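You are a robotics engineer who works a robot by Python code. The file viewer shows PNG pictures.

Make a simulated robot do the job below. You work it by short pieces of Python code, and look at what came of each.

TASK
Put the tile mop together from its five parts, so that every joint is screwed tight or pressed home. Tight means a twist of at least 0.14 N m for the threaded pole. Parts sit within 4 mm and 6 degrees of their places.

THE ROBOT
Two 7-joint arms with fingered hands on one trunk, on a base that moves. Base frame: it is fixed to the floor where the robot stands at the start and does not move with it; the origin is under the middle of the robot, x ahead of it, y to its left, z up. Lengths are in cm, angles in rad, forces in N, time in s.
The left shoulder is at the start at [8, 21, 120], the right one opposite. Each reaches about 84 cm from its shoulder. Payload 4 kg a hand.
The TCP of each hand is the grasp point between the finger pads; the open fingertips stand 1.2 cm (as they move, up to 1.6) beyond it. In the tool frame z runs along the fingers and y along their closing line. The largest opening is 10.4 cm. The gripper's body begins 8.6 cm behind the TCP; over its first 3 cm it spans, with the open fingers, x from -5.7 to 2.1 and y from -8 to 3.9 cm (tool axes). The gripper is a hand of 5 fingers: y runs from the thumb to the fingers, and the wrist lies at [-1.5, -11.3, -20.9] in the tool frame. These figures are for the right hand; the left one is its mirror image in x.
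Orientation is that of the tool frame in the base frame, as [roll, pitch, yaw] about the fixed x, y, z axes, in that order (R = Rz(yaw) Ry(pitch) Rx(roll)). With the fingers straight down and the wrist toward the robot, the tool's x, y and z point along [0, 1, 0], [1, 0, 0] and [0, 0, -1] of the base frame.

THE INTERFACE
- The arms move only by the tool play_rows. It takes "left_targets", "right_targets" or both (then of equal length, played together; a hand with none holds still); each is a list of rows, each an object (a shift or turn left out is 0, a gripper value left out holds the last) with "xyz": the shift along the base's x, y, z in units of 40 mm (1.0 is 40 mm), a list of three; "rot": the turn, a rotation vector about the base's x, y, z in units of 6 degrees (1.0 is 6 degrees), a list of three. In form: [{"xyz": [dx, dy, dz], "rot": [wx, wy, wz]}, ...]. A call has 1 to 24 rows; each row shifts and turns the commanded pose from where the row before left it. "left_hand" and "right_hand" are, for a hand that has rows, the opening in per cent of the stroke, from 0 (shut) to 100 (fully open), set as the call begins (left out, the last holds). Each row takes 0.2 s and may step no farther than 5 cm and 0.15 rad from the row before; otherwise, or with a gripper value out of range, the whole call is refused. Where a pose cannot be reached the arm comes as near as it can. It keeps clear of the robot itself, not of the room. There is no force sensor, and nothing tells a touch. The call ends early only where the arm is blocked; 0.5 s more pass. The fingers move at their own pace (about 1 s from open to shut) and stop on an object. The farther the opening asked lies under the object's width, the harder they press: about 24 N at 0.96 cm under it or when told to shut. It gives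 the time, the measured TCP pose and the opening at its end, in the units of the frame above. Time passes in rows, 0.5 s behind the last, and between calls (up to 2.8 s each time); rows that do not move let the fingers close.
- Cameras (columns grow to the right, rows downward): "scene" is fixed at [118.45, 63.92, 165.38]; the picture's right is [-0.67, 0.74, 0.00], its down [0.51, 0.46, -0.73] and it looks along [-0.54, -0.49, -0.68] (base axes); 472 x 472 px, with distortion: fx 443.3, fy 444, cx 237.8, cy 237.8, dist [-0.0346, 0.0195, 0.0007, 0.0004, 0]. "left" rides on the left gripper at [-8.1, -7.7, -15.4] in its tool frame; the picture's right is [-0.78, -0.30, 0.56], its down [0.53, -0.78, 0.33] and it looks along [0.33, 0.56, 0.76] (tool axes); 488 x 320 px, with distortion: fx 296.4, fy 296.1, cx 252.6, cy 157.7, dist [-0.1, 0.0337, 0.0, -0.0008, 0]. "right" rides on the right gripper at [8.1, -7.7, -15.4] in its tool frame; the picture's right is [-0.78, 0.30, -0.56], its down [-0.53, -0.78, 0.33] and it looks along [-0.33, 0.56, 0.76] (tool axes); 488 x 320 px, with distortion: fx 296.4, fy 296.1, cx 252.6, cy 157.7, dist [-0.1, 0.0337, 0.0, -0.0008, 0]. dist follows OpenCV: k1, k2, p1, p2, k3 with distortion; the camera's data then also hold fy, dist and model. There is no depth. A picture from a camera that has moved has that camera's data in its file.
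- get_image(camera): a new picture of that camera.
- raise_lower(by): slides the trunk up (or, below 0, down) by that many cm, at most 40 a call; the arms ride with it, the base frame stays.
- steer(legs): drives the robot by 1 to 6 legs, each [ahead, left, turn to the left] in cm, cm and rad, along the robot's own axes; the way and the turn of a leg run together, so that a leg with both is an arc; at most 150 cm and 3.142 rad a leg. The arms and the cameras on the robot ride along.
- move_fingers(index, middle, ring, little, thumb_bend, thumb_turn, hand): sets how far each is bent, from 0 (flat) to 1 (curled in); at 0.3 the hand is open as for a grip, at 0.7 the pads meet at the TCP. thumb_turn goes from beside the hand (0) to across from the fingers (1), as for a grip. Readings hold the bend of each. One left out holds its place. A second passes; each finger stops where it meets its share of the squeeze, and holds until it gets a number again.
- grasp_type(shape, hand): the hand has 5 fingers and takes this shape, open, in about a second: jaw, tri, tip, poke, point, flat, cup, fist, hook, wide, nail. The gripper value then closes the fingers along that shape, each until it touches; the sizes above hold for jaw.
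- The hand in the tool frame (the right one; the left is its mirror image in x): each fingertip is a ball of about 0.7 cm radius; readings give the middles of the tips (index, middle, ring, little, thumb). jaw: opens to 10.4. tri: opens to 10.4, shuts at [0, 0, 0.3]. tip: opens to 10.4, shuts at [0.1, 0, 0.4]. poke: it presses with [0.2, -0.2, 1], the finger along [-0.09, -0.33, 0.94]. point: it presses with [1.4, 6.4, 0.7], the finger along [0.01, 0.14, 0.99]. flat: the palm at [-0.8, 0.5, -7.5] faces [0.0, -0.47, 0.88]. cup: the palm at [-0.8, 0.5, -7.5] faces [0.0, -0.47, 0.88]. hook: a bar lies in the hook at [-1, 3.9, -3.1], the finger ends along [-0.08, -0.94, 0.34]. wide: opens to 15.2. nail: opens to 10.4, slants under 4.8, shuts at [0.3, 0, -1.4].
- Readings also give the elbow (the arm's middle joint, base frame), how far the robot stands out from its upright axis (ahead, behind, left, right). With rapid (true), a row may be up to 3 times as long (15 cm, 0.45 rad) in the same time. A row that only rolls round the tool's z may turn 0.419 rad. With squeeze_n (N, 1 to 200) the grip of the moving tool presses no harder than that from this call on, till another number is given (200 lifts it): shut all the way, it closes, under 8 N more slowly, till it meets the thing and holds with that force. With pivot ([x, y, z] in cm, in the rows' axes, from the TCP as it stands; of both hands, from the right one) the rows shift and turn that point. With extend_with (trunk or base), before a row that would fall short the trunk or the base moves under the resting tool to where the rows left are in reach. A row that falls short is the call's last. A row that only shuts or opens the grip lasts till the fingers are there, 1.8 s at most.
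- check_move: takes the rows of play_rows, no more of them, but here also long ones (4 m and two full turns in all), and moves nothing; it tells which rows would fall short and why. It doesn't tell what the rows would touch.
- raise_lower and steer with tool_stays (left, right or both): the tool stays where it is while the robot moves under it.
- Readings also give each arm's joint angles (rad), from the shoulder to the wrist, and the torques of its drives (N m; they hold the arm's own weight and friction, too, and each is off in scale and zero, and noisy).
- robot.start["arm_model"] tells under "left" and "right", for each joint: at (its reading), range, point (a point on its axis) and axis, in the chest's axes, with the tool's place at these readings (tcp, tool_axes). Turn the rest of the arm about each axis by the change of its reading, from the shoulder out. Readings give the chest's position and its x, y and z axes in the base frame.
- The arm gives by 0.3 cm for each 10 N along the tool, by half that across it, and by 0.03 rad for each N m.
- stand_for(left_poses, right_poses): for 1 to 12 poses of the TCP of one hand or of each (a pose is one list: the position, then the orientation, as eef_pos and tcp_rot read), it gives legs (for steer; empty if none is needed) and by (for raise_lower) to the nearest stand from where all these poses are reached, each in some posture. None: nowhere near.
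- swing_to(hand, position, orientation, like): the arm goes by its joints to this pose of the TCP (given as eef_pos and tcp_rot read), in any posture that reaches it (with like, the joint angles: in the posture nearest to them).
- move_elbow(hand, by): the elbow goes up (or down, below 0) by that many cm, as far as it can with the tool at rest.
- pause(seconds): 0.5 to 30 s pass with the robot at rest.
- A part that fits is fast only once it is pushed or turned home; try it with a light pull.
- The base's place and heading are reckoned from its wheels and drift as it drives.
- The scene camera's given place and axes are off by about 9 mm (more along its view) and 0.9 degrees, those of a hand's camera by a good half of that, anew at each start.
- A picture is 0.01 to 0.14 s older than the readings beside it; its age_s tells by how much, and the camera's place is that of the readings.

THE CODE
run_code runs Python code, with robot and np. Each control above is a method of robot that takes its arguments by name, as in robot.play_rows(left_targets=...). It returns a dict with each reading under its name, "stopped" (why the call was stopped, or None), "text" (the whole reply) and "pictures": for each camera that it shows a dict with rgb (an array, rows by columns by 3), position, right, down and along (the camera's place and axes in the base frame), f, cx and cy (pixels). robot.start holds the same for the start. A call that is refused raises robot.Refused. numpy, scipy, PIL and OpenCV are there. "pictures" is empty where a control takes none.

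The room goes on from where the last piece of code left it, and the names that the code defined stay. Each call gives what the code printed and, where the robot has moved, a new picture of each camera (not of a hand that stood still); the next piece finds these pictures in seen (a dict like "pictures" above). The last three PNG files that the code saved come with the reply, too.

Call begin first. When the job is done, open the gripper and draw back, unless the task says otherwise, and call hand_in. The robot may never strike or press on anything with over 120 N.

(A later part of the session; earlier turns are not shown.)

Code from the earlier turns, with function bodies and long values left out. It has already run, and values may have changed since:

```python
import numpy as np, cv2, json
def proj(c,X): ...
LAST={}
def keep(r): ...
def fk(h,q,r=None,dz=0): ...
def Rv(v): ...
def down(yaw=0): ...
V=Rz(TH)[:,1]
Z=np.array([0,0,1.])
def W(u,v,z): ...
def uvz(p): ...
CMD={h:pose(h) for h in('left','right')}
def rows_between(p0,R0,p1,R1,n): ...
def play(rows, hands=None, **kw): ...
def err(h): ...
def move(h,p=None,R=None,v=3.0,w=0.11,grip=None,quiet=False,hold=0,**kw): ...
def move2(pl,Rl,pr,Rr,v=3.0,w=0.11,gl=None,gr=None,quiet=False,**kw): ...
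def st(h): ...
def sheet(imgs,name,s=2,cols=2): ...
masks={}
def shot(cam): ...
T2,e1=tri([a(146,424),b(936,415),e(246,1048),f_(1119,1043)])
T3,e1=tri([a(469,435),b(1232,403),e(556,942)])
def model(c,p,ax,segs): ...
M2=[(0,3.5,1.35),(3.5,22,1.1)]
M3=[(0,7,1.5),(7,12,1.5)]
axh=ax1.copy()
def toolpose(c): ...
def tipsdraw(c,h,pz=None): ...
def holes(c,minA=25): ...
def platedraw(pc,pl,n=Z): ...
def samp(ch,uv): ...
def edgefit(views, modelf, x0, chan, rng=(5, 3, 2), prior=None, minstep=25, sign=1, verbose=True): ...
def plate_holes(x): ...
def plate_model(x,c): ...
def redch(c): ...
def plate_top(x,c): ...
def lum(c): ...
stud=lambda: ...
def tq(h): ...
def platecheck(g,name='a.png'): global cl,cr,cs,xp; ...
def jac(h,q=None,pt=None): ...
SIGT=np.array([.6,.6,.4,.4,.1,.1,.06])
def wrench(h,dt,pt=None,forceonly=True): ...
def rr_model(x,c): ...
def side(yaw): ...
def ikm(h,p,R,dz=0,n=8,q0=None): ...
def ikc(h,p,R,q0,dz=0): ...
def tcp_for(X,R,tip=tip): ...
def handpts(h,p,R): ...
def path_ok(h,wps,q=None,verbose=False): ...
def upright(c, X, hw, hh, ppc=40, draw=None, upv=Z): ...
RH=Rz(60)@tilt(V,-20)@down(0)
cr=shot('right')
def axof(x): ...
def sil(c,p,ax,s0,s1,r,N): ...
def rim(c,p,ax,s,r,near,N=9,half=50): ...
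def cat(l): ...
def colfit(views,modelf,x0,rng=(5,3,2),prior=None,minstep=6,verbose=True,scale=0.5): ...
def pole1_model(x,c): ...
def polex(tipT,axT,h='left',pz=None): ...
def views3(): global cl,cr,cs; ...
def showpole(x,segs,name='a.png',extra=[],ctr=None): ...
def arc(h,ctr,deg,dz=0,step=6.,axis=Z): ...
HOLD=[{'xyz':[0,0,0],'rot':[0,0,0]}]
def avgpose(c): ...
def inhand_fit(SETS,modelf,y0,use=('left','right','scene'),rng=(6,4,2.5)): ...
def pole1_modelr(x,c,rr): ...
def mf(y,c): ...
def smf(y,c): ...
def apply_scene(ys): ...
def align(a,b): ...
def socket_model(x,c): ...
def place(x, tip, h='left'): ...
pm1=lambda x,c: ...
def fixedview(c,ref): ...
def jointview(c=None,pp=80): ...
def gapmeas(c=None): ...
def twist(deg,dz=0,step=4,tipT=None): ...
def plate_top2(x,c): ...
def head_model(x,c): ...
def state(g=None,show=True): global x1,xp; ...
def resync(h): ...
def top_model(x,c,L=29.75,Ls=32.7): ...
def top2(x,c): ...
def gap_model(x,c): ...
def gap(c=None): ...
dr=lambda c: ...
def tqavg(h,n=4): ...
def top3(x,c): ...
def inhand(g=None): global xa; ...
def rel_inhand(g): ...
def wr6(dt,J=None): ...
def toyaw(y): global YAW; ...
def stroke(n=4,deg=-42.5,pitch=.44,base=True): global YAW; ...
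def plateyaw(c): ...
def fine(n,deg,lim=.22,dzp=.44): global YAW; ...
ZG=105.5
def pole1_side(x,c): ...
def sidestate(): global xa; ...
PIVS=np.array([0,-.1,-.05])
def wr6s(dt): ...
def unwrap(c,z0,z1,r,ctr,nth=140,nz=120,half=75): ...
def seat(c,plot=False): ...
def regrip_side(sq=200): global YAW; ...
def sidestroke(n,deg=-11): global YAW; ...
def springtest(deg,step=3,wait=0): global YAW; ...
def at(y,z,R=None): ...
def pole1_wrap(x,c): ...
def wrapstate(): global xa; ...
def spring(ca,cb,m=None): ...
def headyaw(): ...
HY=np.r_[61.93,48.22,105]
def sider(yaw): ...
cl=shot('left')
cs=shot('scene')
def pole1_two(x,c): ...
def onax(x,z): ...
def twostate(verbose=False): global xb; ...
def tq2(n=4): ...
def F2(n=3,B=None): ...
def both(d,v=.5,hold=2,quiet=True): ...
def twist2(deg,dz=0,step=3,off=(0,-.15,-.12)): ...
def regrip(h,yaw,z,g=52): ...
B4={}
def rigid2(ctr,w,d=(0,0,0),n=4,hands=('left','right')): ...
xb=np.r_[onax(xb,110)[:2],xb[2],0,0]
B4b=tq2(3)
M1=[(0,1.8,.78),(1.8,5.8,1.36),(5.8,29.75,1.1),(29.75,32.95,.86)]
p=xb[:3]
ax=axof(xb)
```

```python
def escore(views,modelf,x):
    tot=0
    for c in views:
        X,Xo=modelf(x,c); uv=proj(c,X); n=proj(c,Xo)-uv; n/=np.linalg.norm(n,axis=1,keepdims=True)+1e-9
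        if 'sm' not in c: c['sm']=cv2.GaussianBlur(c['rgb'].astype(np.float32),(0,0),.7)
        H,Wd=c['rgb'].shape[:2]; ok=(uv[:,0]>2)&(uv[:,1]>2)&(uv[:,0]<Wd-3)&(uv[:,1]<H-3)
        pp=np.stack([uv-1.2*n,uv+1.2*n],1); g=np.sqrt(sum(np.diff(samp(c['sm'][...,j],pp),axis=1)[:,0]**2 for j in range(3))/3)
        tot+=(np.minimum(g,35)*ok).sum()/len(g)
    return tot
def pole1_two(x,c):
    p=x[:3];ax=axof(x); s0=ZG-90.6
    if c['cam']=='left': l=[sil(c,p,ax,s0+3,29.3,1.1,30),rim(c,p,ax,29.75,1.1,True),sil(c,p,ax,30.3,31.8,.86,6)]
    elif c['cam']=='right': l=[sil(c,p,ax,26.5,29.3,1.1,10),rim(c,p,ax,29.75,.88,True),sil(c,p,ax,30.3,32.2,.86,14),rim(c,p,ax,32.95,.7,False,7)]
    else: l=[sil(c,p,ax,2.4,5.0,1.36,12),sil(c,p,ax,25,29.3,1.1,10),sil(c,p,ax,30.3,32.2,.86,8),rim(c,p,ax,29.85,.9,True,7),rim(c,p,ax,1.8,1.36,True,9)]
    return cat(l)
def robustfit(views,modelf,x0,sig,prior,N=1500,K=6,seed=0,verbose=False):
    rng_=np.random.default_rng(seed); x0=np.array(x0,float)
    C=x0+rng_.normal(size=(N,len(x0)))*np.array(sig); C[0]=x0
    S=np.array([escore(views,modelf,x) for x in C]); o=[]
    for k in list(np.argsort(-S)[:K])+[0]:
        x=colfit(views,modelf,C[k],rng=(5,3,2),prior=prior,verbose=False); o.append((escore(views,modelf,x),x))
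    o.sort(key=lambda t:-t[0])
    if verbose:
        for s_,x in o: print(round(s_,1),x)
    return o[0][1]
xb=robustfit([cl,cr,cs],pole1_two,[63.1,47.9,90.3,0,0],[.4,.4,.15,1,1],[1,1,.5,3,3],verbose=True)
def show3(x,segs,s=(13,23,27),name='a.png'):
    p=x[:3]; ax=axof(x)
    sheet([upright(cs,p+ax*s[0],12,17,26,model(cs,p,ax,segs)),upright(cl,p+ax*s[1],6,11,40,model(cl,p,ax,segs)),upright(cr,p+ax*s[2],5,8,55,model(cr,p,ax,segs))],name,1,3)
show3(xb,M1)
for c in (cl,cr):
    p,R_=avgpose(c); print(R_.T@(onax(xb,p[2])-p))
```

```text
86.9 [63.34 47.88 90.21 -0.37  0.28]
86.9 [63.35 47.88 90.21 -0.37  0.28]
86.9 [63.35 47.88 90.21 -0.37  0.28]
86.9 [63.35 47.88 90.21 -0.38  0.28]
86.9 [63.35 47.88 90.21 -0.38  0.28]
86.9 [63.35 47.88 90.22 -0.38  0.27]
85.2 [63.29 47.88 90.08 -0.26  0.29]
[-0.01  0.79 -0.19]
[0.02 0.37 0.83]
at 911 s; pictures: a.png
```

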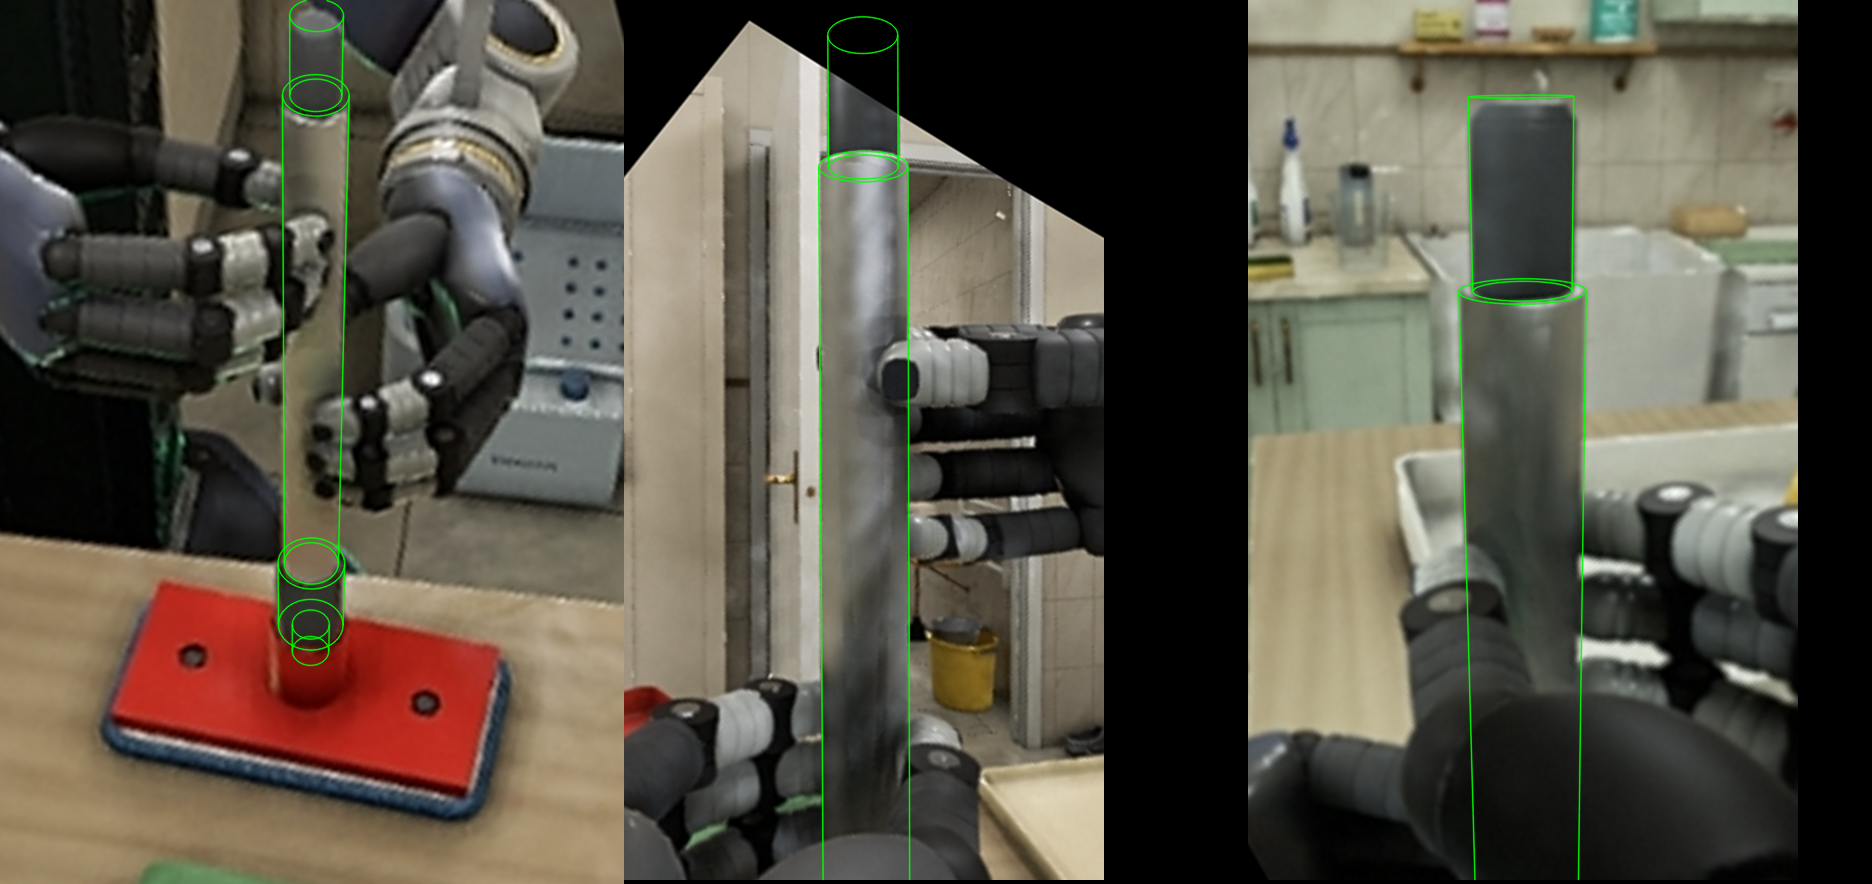

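```python
def twostate(verbose=False,wide=1.):
    global xb
    views3(); xb=robustfit([cl,cr,cs],pole1_two,xb,np.array([.3,.3,.12,.8,.8])*wide,[1,1,.5,3,3],N=400,K=3,verbose=verbose); o=[]
    for c in (cl,cr):
        p,R=avgpose(c); o.append((R.T@(onax(xb,p[2])-p)).round(2))
    return o
both([0,0,.12],.12,hold=1)
move('right',grip=52,hold=4,quiet=True); print(twostate(),xb)
move('left',grip=52,hold=4,quiet=True); keep(robot.pause(seconds=.5)); print(twostate(),xb)
def centre2(yl,yr,zl=105.5,zr=115):
    resync('left');resync('right')
    move2(onax(xb,zl)-side(yl)@np.array(PIVS),side(yl),onax(xb,zr)-sider(yr)@np.array(PIVS),sider(yr),v=.3,w=.06,quiet=True)
    for i in range(3):
        keep(robot.pause(seconds=.5)); a=twostate(); d=[(x-PIVS)*[0,1,1] for x in a]; print(a)
        if max(np.linalg.norm(x) for x in d)<.13: break
        move2(CMD['left'][0]+CMD['left'][1]@d[0]*.75,None,CMD['right'][0]+CMD['right'][1]@d[1]*.75,None,v=.3,quiet=True)
centre2(-42,104)
B4=tq2(5)
move('left',grip=0,hold=5,squeeze_n=200,quiet=True); move('right',grip=0,hold=5,squeeze_n=200,quiet=True)
print(twostate(),xb,headyaw(),F2(3,B4),LAST['left_grip_width'],LAST['right_grip_width'])
show3(xb,M1)
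```

```text
[array([-0.01,  0.75, -0.18]), array([0.01, 0.31, 0.4 ])] [63.32 47.78 90.09 -0.2   0.16]
[array([-0.02,  0.75, -0.22]), array([0.01, 0.21, 0.34])] [63.33 47.76 90.24 -0.32 -0.01]
[array([-0.  , -0.23, -0.17]), array([-0.  , -0.17, -0.01])]
[array([ 0.  , -0.02,  0.03]), array([-0.  , -0.08,  0.11])]
[array([-0.  , -0.09, -0.03]), array([ 0.  , -0.03, -0.17])]
[array([-0.  , -0.17, -0.13]), array([ 0.  , -0.29, -0.01])] [63.1  47.71 90.21  0.02  0.17] [63.09 47.72 91.5 ] {'left': array([ 1.4,  2.4, -1.7]), 'right': array([-1.1, -2. ,  3.9])} 1.03 0.98
at 930 s; pictures: scene, right, left, a.png
```

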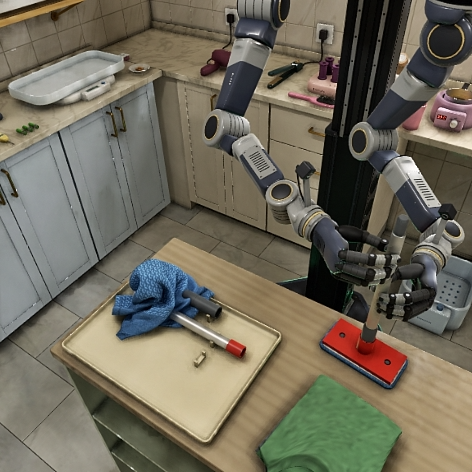

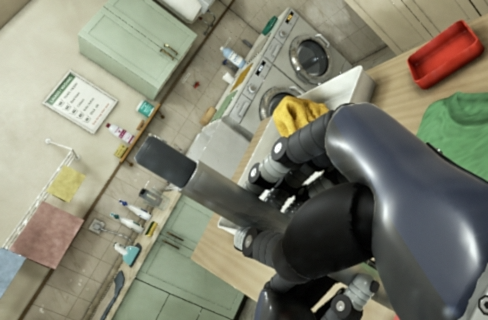

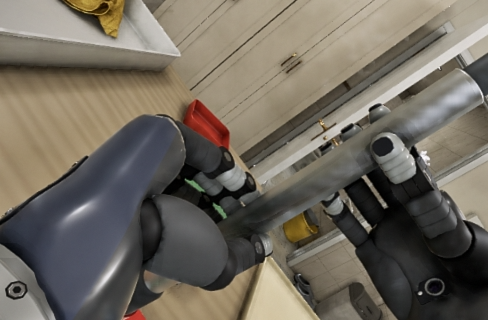

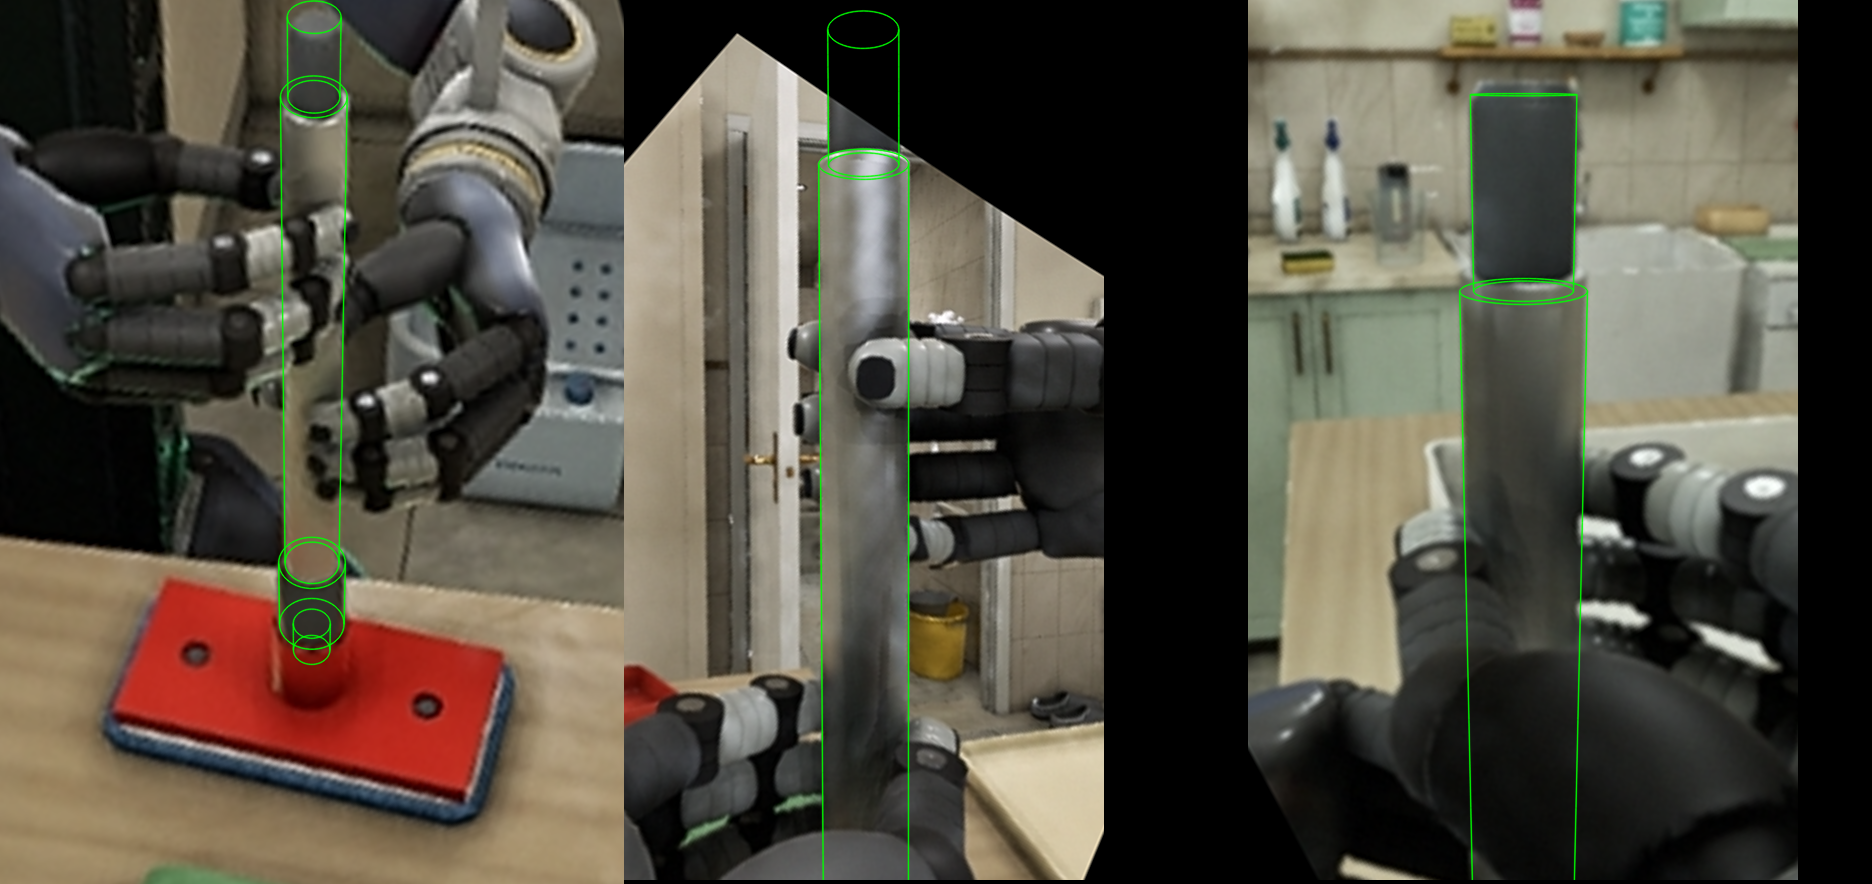

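```python
for i in range(5):
    both([0,0,-.1],.1,hold=1); f=F2(3,B4); N=-(f['left'][2]+f['right'][2]); print(i,f,N)
    if N>4.5: break
print(headyaw())
for i in range(3):
    twist2(-3,dz=0,step=1.5); HY[2]-=1; print(i,headyaw(),err('left')[0],err('right')[0],err('left')[1],err('right')[1])
print(twostate(),xb)
```

```text
0 {'left': array([ 1.9,  2.5, -1.4]), 'right': array([-1.4, -2.7,  2.9])} -1.5
1 {'left': array([ 1.6,  1.3, -3.6]), 'right': array([-0.3, -1.2, -2. ])} 5.6
[63.09 47.75 91.5 ]
0 [63.09 47.74 91.45] [ 0.02 -0.02  0.15] [-0.07 -0.1   0.19] [ 0.12 -0.25  0.13] [ 0.32 -0.07  0.33]
1 [63.   47.79 90.59] [0.11 0.07 0.01] [-0.13  0.02  0.22] [ 0.26 -0.07  0.27] [ 0.32 -0.53  0.75]
2 [63.06 47.8  88.29] [ 0.14  0.08 -0.  ] [-0.14  0.03  0.26] [ 0.42 -0.14  0.29] [ 0.32 -0.22  0.6 ]
[array([-0.  , -0.24, -0.23]), array([ 0.  , -0.08, -0.07])] [63.17 47.83 90.23 -0.15  0.12]
at 937 s; pictures: scene, right, left
```

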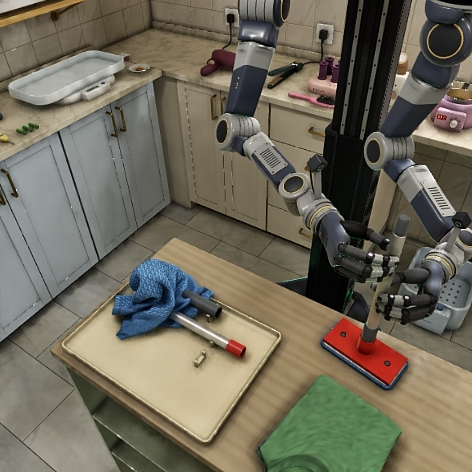

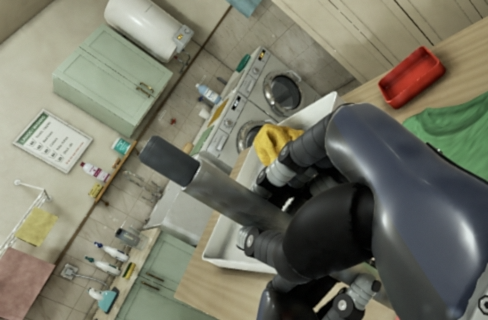

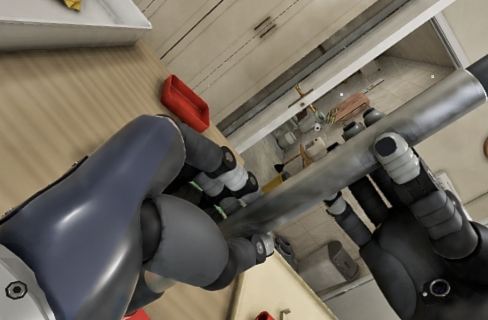

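```python
T0=tq2(3)
both([0,0,-.25],.13,hold=1); T=tq2(3); print({h:wrench(h,T[h]-T0[h]).round(1) for h in T})
for i in range(4):
    twist2(-3,dz=-.01,step=1.5); HY[2]-=.5; print(i,headyaw(),err('left')[0],err('right')[0],err('left')[1],err('right')[1])
print(twostate(),xb)
T1=tq2(5); c1l,c1r=shot('left'),shot('right')
```

```text
{'left': array([-1.5, -0.8, -4. ]), 'right': array([ 0.2,  0.6, -3.4])}
0 [63.06 47.77 87.66] [0.13 0.06 0.22] [-0.01  0.    0.17] [ 0.3  -0.25  0.42] [-0.02  0.04  0.56]
1 [63.05 47.76 87.61] [ 0.07 -0.03  0.3 ] [-0.06  0.06  0.18] [ 0.48 -0.39  0.45] [-0.11 -0.12  0.23]
2 [63.05 47.79 87.52] [ 0.13 -0.1   0.31] [-0.24  0.1   0.22] [ 0.48 -0.39  0.01] [ 0.17 -0.54  0.38]
3 [63.03 47.77 87.34] [ 0.15 -0.12  0.31] [-0.24  0.13  0.2 ] [ 0.3  -0.14  0.14] [ 0.1  -0.55  0.34]
[array([-0.  , -0.28, -0.34]), array([ 0.  , -0.12, -0.24])] [63.01 47.74 90.13 -0.02 -0.02]
at 947 s; pictures: scene, right, left
```

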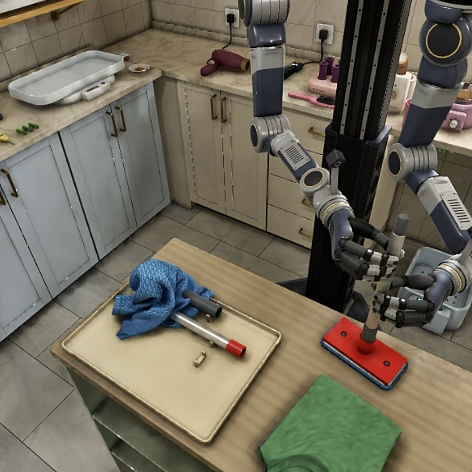

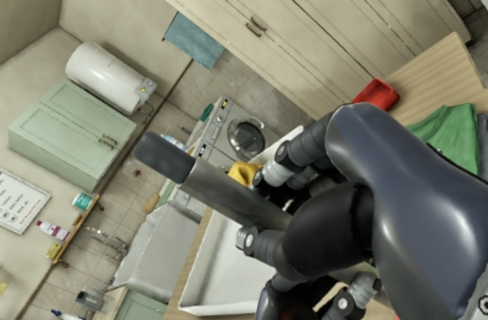

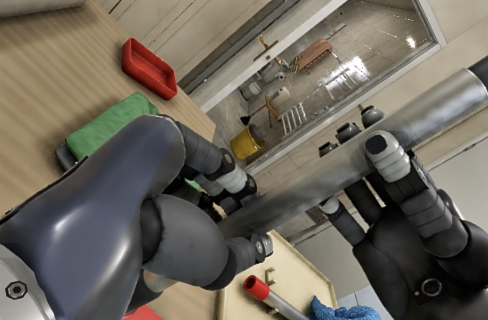

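```python
play({'left':HOLD*3,'right':HOLD*3},{'left':52,'right':52})
T2_=tq2(5); c2l,c2r=shot('left'),shot('right')
print('left',spring(c1l,c2l))
m=masks['right'].copy(); cv2.line(m,(130,140),(330,260),0,90); cv2.circle(m,(280,210),90,0,-1); cv2.circle(m,(320,300),80,0,-1)
print('right',spring(c1r,c2r,m))
for h in T1:
    J=jac(h); w=np.linalg.lstsq(J.T/SIGT[:,None],(T1[h]-T2_[h])/SIGT,rcond=None)[0]; print(h,w.round(2),(T1[h]-T2_[h]).round(2))
print(twostate(),xb,headyaw())
```

```text
left (array([-0.18,  0.16,  0.05]), np.int64(177))
right (array([ 0.1 ,  0.3 , -0.14]), np.int64(258))
left [-1.23  3.03 -7.73 -0.25  0.07 -0.05] [ 1.22 -0.12  1.27 -2.84 -1.5   0.93  0.03]
right [-1.82 -1.6  -7.08  1.98 -0.9  -1.22] [ 0.62 -2.8   0.82 -1.55  0.07  0.61  0.1 ]
[array([ 0.  , -0.36, -0.15]), array([ 0.  , -0.38, -0.18])] [63.   47.71 90.33 -0.26  0.05] [63.03 47.79 86.84]
at 952 s; pictures: scene, right, left
```

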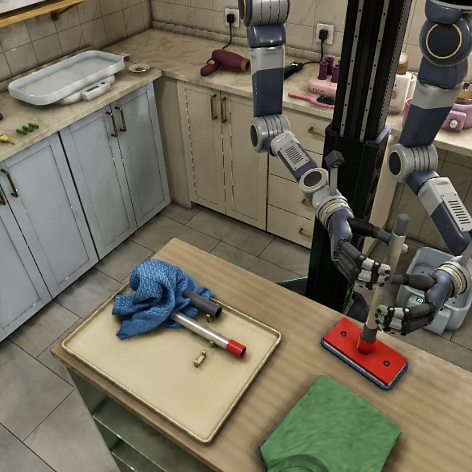

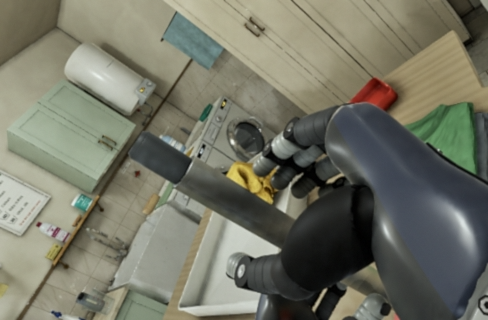

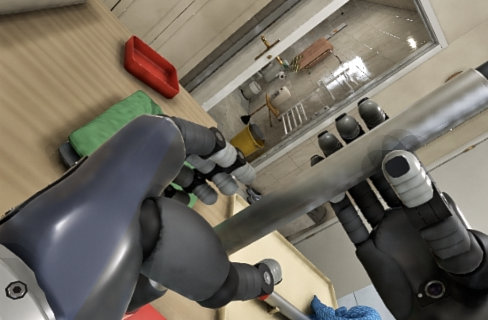

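```python
resync('right'); resync('left')
p,R=CMD['right']; move('right',p-R[:,2]*6,grip=62,v=1.5,quiet=True); move('right',p-R[:,2]*12,v=2,quiet=True)
ZG=115.; 
move('left',onax(xb,ZG)-side(-60)@np.array(PIVS),side(-60),v=1.5,hold=2)
def pole1_two(x,c):
    p=x[:3];ax=axof(x)
    if c['cam']=='left': l=[sil(c,p,ax,26.5,29.3,1.1,10),rim(c,p,ax,29.75,.88,True),sil(c,p,ax,30.3,32.2,.86,14),rim(c,p,ax,32.95,.7,False,7)]
    elif c['cam']=='right': l=[sil(c,p,ax,26.5,29.3,1.1,10),rim(c,p,ax,29.75,.88,True),sil(c,p,ax,30.3,32.2,.86,14),rim(c,p,ax,32.95,.7,False,7)]
    else: l=[sil(c,p,ax,2.4,5.0,1.36,12),sil(c,p,ax,8,16,1.1,10),sil(c,p,ax,27,29.3,1.1,6),sil(c,p,ax,30.3,32.2,.86,8),rim(c,p,ax,29.85,.9,True,7),rim(c,p,ax,1.8,1.36,True,9)]
    return cat(l)
print(twostate(),xb); show3(xb,M1,(13,27,27))
```

```text
left pos [ 63.15  47.66 115.09] uvz [ 70.09  36.71 115.09] err [ 0.15 -0.1   0.09] [ 0.33 -0.05 -0.22] w 5.32 q [ 1.4  -0.07 -0.6   1.71  1.5  -1.21  0.08]
[array([ 0.  , -0.04, -0.1 ]), array([-0.04, -0.27, 11.86])] [63.08 47.75 90.18 -0.23 -0.02]
at 956 s; pictures: scene, right, left, a.png
```

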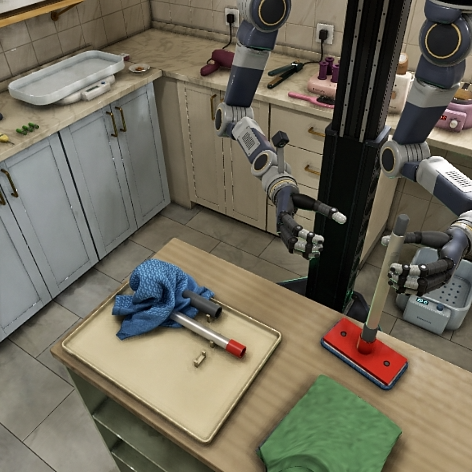

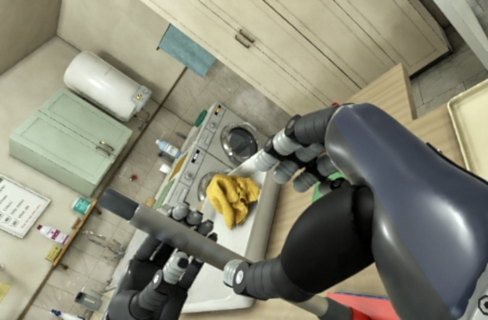

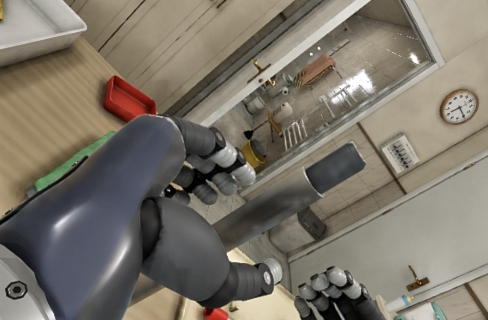

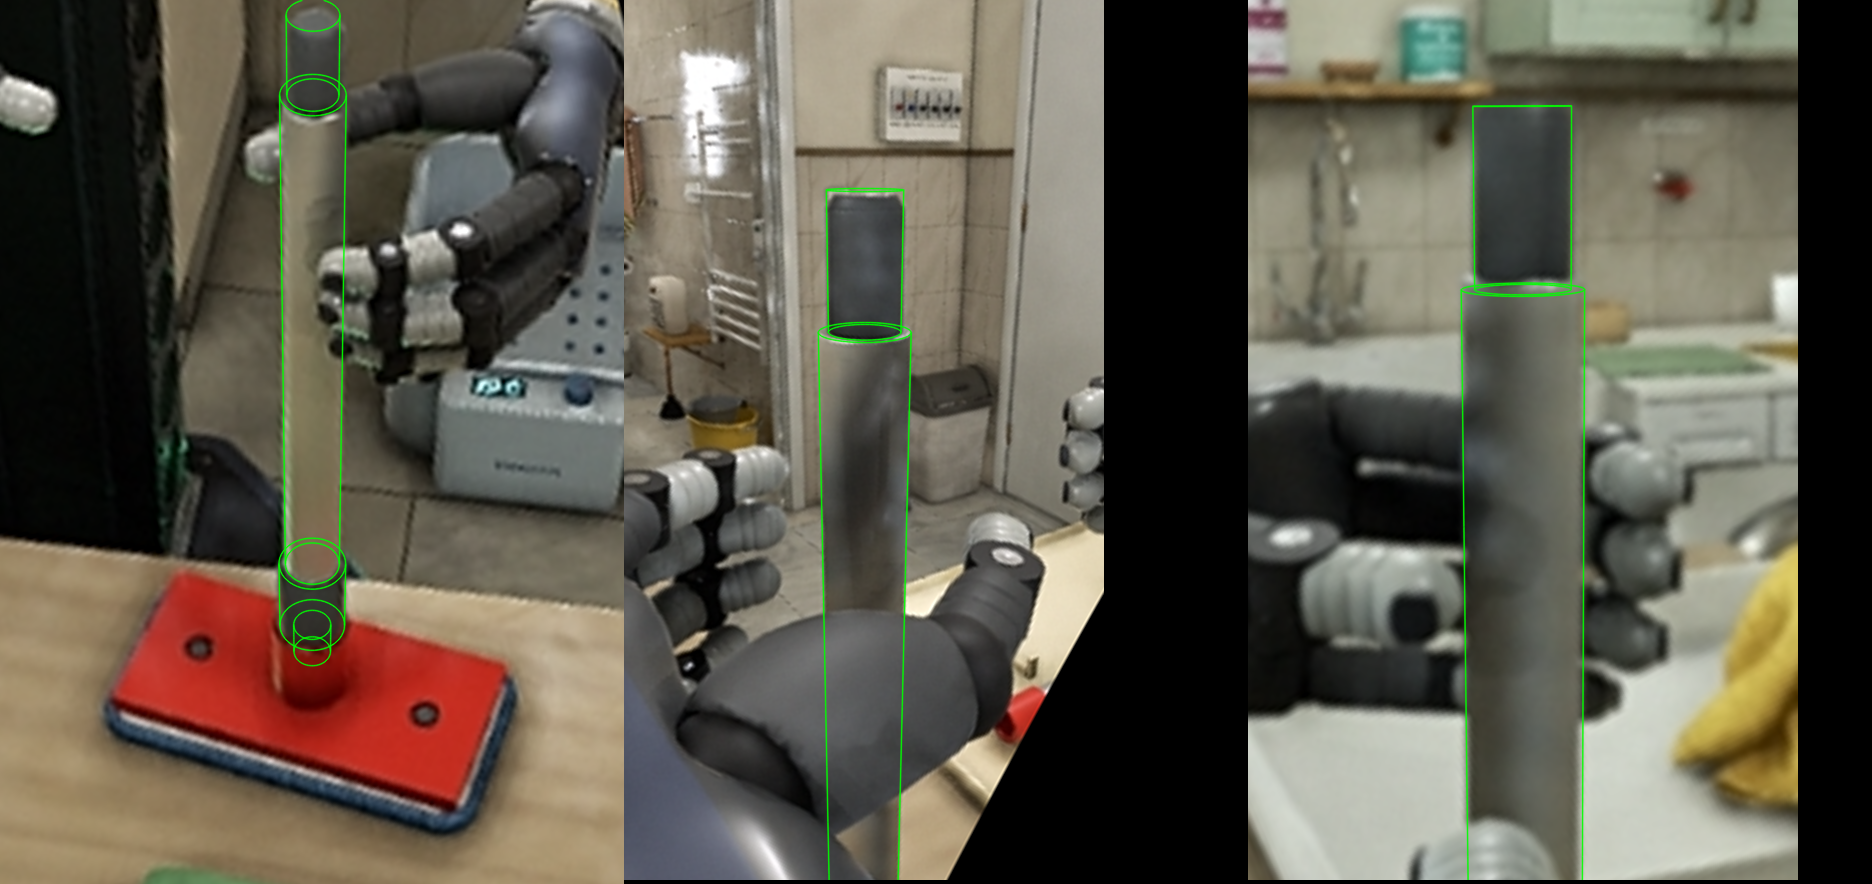

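```python
print(T2,uvz(T2),axh,T3,uvz(T3))
G2=T2-axh*10.2 if axh@V>0 else T2+axh*10.2
print(uvz(G2))
PX=onax(xb,120)
wps=[(W(76,10,115),sider(50)),(G2+[0,0,16],down(0)),(G2,down(0)),(G2+[0,0,8]+V*6,down(0)),(W(78,5,125),down(0)),(W(76,10,135),side(10)),(PX+[0,0,16],side(25)),(PX+[0,0,10.2],side(25))]
print(path_ok('right',wps))
for y in (10,25,40):
    q,e=ikc('right',PX+[0,0,12],side(y),np.array([-.3,1.2,-1.5,1.2,0,-.3,-1.5])); pts=fk('right',q)[2]; print(y,q,e,uvz(pts[3]),uvz(pts[5]))
```

```text
[80.25 29.51 88.31] [84.   16.01 88.31] [ 0.16 -0.99  0.  ] [76.54 18.72 88.69] [78.57  5.97 88.69]
[83.94  5.81 88.31]
 wp [ 76.  10. 115.] [ 1.08  0.34 -1.88  1.7   1.93  0.6  -0.04] 0.0 elb [ 33.94 -21.09 110.89] wr [ 53.87   1.27 113.5 ]
 wp [ 83.94   5.81 104.31] [ 0.22  1.51 -2.02  1.23  0.96 -0.88  1.39] 8.9 elb [ 59.49 -19.44 138.2 ] wr [ 72.6    4.31 125.23]
 wp [83.94  5.81 88.31] [ 0.13  0.84 -1.36  0.8   0.3  -0.79  1.06] 8.9 elb [ 52.28 -15.74 118.69] wr [ 72.6    4.31 109.23]
 wp [83.94 11.81 96.31] [ 0.01  0.91 -1.19  0.93  0.28 -1.04  1.03] 8.9 elb [ 53.81 -13.01 119.97] wr [ 72.6   10.31 117.23]
 wp [ 78.   5. 125.] [ 0.4   1.59 -1.35  1.58  1.   -1.53  1.13] 8.9 elb [ 57.57 -24.38 139.28] wr [ 66.66   3.5  145.91]
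 wp [ 76.  10. 135.] [ 0.81  1.31 -1.52  2.06  0.16 -0.44 -0.41] 8.9 elb [ 49.26 -33.24 131.06] wr [ 57.37  -4.8  136.5 ]
 wp [ 69.91  36.82 136.  ] [-0.11  1.13 -1.18  1.63  0.16 -0.61 -0.7 ] 8.9 elb [ 57.55  -9.88 125.66] wr [ 55.75  17.7  137.5 ]
 wp [ 69.91  36.82 130.2 ] [-0.11  0.93 -1.17  1.6   0.03 -0.51 -0.77] 8.9 elb [ 54.27 -10.14 120.45] wr [ 55.75  17.7  131.7 ]
False
10 [-0.4   0.85 -0.92  1.58 -0.33 -0.82 -0.68] 0.00020522077471369558 [ 51.25  -3.92 118.3 ] [ 51.28  22.02 133.5 ]
25 [-0.18  0.88 -1.01  1.62  0.15 -0.55 -0.98] 0.00011340043226943037 [ 53.04  -8.56 119.12] [ 55.75  17.7  133.5 ]
40 [ 0.07  1.23 -1.42  1.54  0.69 -0.15 -1.03] 0.0002614192231265575 [ 58.68 -14.92 128.88] [ 61.18  14.69 133.5 ]
at 956 s; pictures: none, as the robot has not moved
```

```python
st('right')
wps=[(W(72,18,116),sider(104)),(W(75,14,115),RH),(G2+[0,0,18],down(0)),(G2,down(0)),(G2+[0,0,8]+V*6,down(0)),(W(78,5,125),down(0)),(W(76,10,135),side(10)),(PX+[0,0,16],side(25)),(PX+[0,0,10.2],side(25))]
print(path_ok('right',wps))
```

```text
right pos [ 63.79  35.88 114.48] uvz [ 68.79  24.98 114.48] err [-0.01 -0.07  0.07] [0.04 0.13 0.06] w 6.38 q [ 0.67  0.25 -1.5   1.59  2.62  0.04 -0.8 ]
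 wp [ 72.  18. 116.] [ 0.63  0.48 -1.18  1.39  1.99 -0.66  0.03] 0.0 elb [ 40.3  -20.37 112.13] wr [ 66.05  -5.04 114.5 ]
 wp [ 75.  14. 115.] [ 0.49  0.86 -1.13  1.61  1.07 -0.96 -0.27] 0.0 elb [ 49.41 -23.14 118.91] wr [ 67.39  -2.18 130.77]
 wp [ 83.94   5.81 106.31] [ 0.22  0.95 -1.11  1.26  0.36 -1.29  0.84] 0.0 elb [ 53.54 -18.05 120.85] wr [ 72.6    4.31 127.23]
 wp [83.94  5.81 88.31] [ 0.08  0.74 -1.07  0.8   0.14 -0.81  0.91] 0.0 elb [ 49.96 -14.21 116.2 ] wr [ 72.6    4.31 109.23]
 wp [83.94 11.81 96.31] [-0.04  0.83 -0.99  0.93  0.16 -1.06  0.94] 0.0 elb [ 52.16 -11.73 118.03] wr [ 72.6   10.31 117.23]
 wp [ 78.   5. 125.] [ 0.39  1.58 -1.33  1.58  0.99 -1.54  1.12] 0.0 elb [ 57.61 -24.3  138.9 ] wr [ 66.66   3.5  145.91]
 wp [ 76.  10. 135.] [ 0.81  1.31 -1.52  2.06  0.16 -0.44 -0.41] 0.0 elb [ 49.26 -33.24 131.06] wr [ 57.37  -4.8  136.5 ]
 wp [ 69.91  36.82 136.  ] [-0.11  1.13 -1.18  1.63  0.16 -0.61 -0.7 ] 0.0 elb [ 57.55  -9.88 125.66] wr [ 55.75  17.7  137.5 ]
 wp [ 69.91  36.82 130.2 ] [-0.11  0.93 -1.17  1.6   0.03 -0.51 -0.77] 0.0 elb [ 54.27 -10.14 120.45] wr [ 55.75  17.7  131.7 ]
True
at 956 s; pictures: none, as the robot has not moved
```

```python
move('right',*wps[0],v=2.5,w=.08,quiet=True); move('right',*wps[1],w=.11,quiet=True); move('right',G2+[0,0,16]+V*3,down(0),w=.11,grip=38,hold=3)
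st('left'); print(LAST['chest position'])
views3()
d2=model(cr,T2,axh,M2)+model(cr,T3,axh,M3); d2s=model(cs,T2,axh,M2)+model(cs,T3,axh,M3)
sheet([upright(cr,T2+axh*10,16,10,30,d2),upright(cs,T2+axh*10,16,10,30,d2s)],'a.png',1,2)
```

```text
right pos [ 81.36  22.22 104.42] uvz [ 83.9    8.63 104.42] err [-0.02 -0.18  0.11] [ 0.07  0.28 -0.34] w 3.97 q [ 0.21  1.33 -1.72  1.2   0.77 -1.07  1.26]
left pos [ 63.06  47.55 115.03] uvz [ 69.98  36.61 115.03] err [ 0.06 -0.21  0.03] [ 0.33 -0.05 -0.22] w 5.32 q [ 1.45 -0.07 -0.65  1.72  1.5  -1.22  0.09]
[21.01, 13.72, 138.85]
at 964 s; pictures: scene, right, a.png
```

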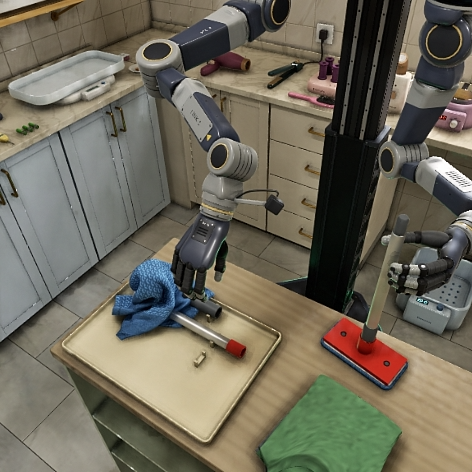

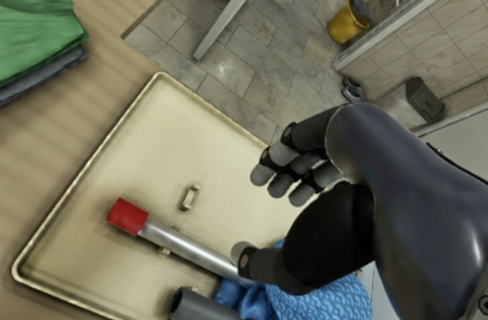

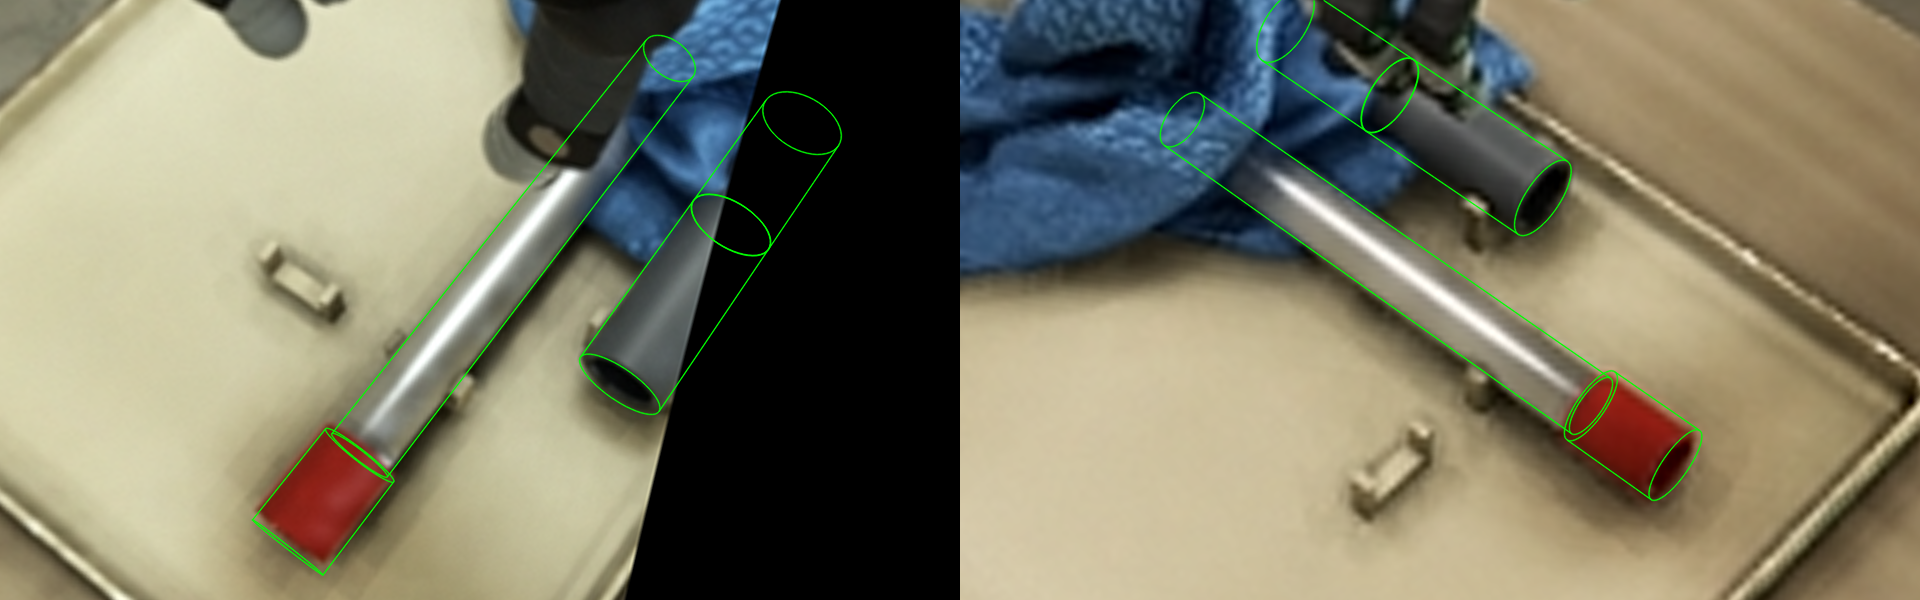

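```python
def hax(x): a=np.radians(x[3]); e=np.radians(x[4]); return np.array([np.cos(a)*np.cos(e),np.sin(a)*np.cos(e),np.sin(e)])
def lying2(x,c):
    p=x[:3];a=hax(x)
    l=[sil(c,p,a,.4,3.1,1.3,8),sil(c,p,a,4,6.5,1.1,5),sil(c,p,a,8.6,12 if c['cam']!='scene' else 14,1.1,8),rim(c,p,a,0,1.3,True,7,60) if c['cam']=='right' else rim(c,p,a,0,1.3,False,7,60),rim(c,p,a,3.5,1.3,True,7,50)]
    return cat(l)
x2=np.r_[T2,np.degrees(np.arctan2(axh[1],axh[0])),0]
cr0=cr
move('right',G2+[0,0,8]+V*1,v=2,hold=3,quiet=True); views3()
x2=colfit([cr0,cr,cs],lying2,x2,rng=(5,3,2),prior=[.5,.5,.3,2,1]); print(x2,uvz(x2[:3]))
a2=hax(x2)
sheet([upright(cr,T2+axh*7,10,10,36,model(cr,x2[:3],a2,M2)),upright(cs,T2+axh*10,16,10,36,model(cs,x2[:3],a2,M2))],'a.png',1,2)
```

```text
right 53 / 56 0.48; right 54 / 56 0.24; scene 52 / 56 0.14; 
[ 80.38  29.4   88.16 -81.39   0.33] [84.1  15.88 88.16]
at 966 s; pictures: scene, right
```

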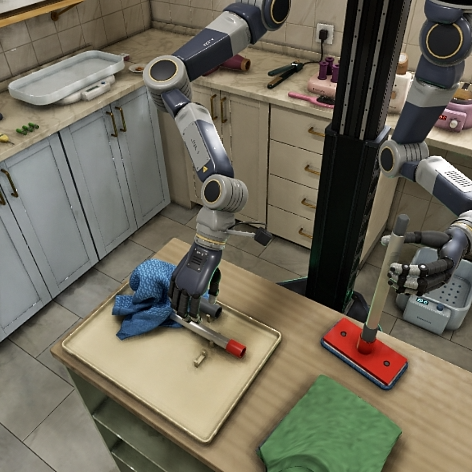

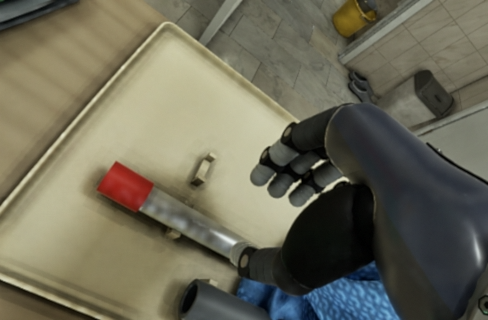

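```python
G2=x2[:3]+a2*10.0; G2[2]=88.3; Rg=down(-.8)
resync('right')
move('right',G2+[0,0,4],Rg,v=1.5,hold=2,quiet=True); resync('right')
move('right',G2+[0,0,1.5],Rg,v=1,hold=1,quiet=True)
move('right',G2,Rg,v=.5,hold=2)
views3()
x2b=colfit([cr,cs],lambda x,c:cat([sil(c,x[:3],hax(x),.4,3.1,1.3,8),sil(c,x[:3],hax(x),4,6.3,1.1,5),rim(c,x[:3],hax(x),0,1.3,c['cam']=='right',7,60),rim(c,x[:3],hax(x),3.5,1.3,True,7,50)]),x2,rng=(5,3,2),prior=[.3,.3,.2,1,1]); print(x2b)
p,R=avgpose(cr); print(R.T@(x2b[:3]+hax(x2b)*10-p))
sheet([upright(cr,T2+axh*7,10,10,36,model(cr,x2[:3],a2,M2)),upright(cs,T2+axh*10,12,10,36,model(cs,x2[:3],a2,M2))],'a.png',1,2)
```

```text
right pos [81.86 19.48 88.25] uvz [83.94  5.85 88.25] err [-0.02 -0.04 -0.05] [0.16 0.12 0.01] w 3.97 q [ 0.13  1.03 -1.82  0.82  0.56 -0.72  1.34]
right 40 / 40 0.52; scene 36 / 40 0.1; 
[ 80.38  29.46  88.17 -81.25   1.14]
[ 0.03  0.02 -0.1 ]
at 969 s; pictures: scene, right, a.png
```

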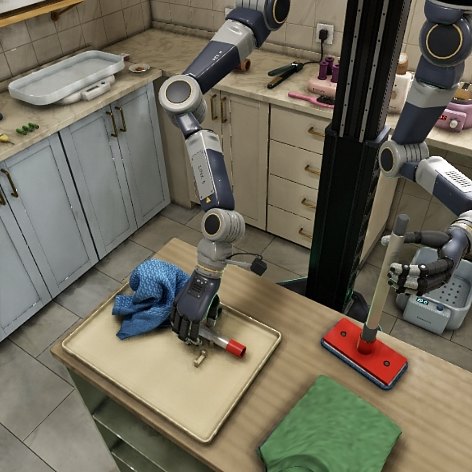

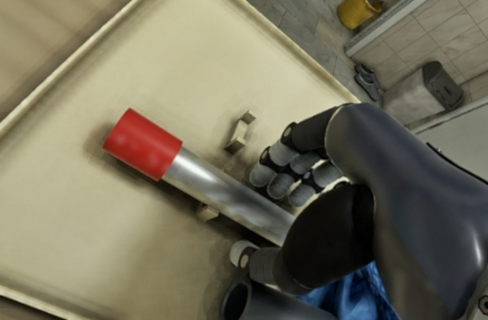

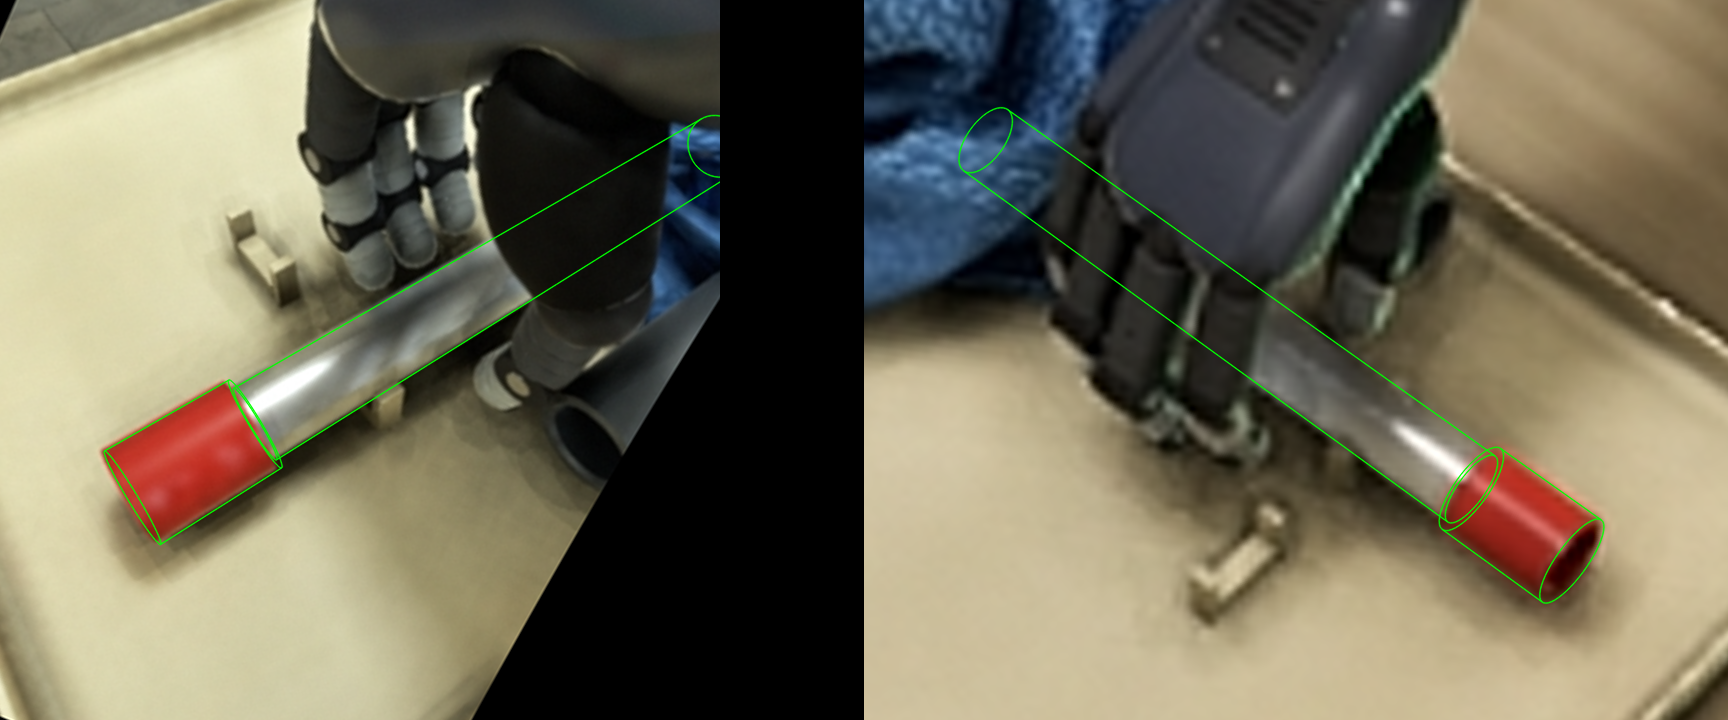

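```python
cs_before=shot('scene')
r=move('right',grip=0,hold=5,squeeze_n=200); print(r['right_fingertips'])
TR0=tqavg('right',3).mean(0)
move('right',CMD['right'][0]+[0,0,1.2],v=.4,hold=1,quiet=True)
print(wrench('right',tqavg('right',3).mean(0)-TR0))
move('right',CMD['right'][0]-a2*7+[0,0,.4],v=1,hold=2)
views3()
sheet([upright(cs_before,T2+axh*14,22,16,22),upright(cs,T2+axh*14,22,16,22)],'a.png',1,2)
```

```text
right pos [81.87 19.49 88.26] uvz [83.95  5.86 88.26] err [-0.01 -0.03 -0.04] [ 0.12 -0.02  0.41] w 1.22 q [ 0.13  1.03 -1.83  0.82  0.56 -0.72  1.34]
[[0.6, 1.33, 0.33], [-1.23, 1.27, 0.46], [-2.77, 1.36, 0.0], [-4.37, 0.94, -1.22], [-0.02, -1.63, 0.3]]
[ 0.38 -0.12  0.88]
right pos [80.9  26.53 89.84] uvz [84.15 12.96 89.84] err [ 0.07  0.09 -0.02] [ 0.21  0.18 -0.45] w 1.15 q [-0.1   1.07 -1.76  0.69  0.64 -0.78  1.37]
at 977 s; pictures: scene, right, a.png
```

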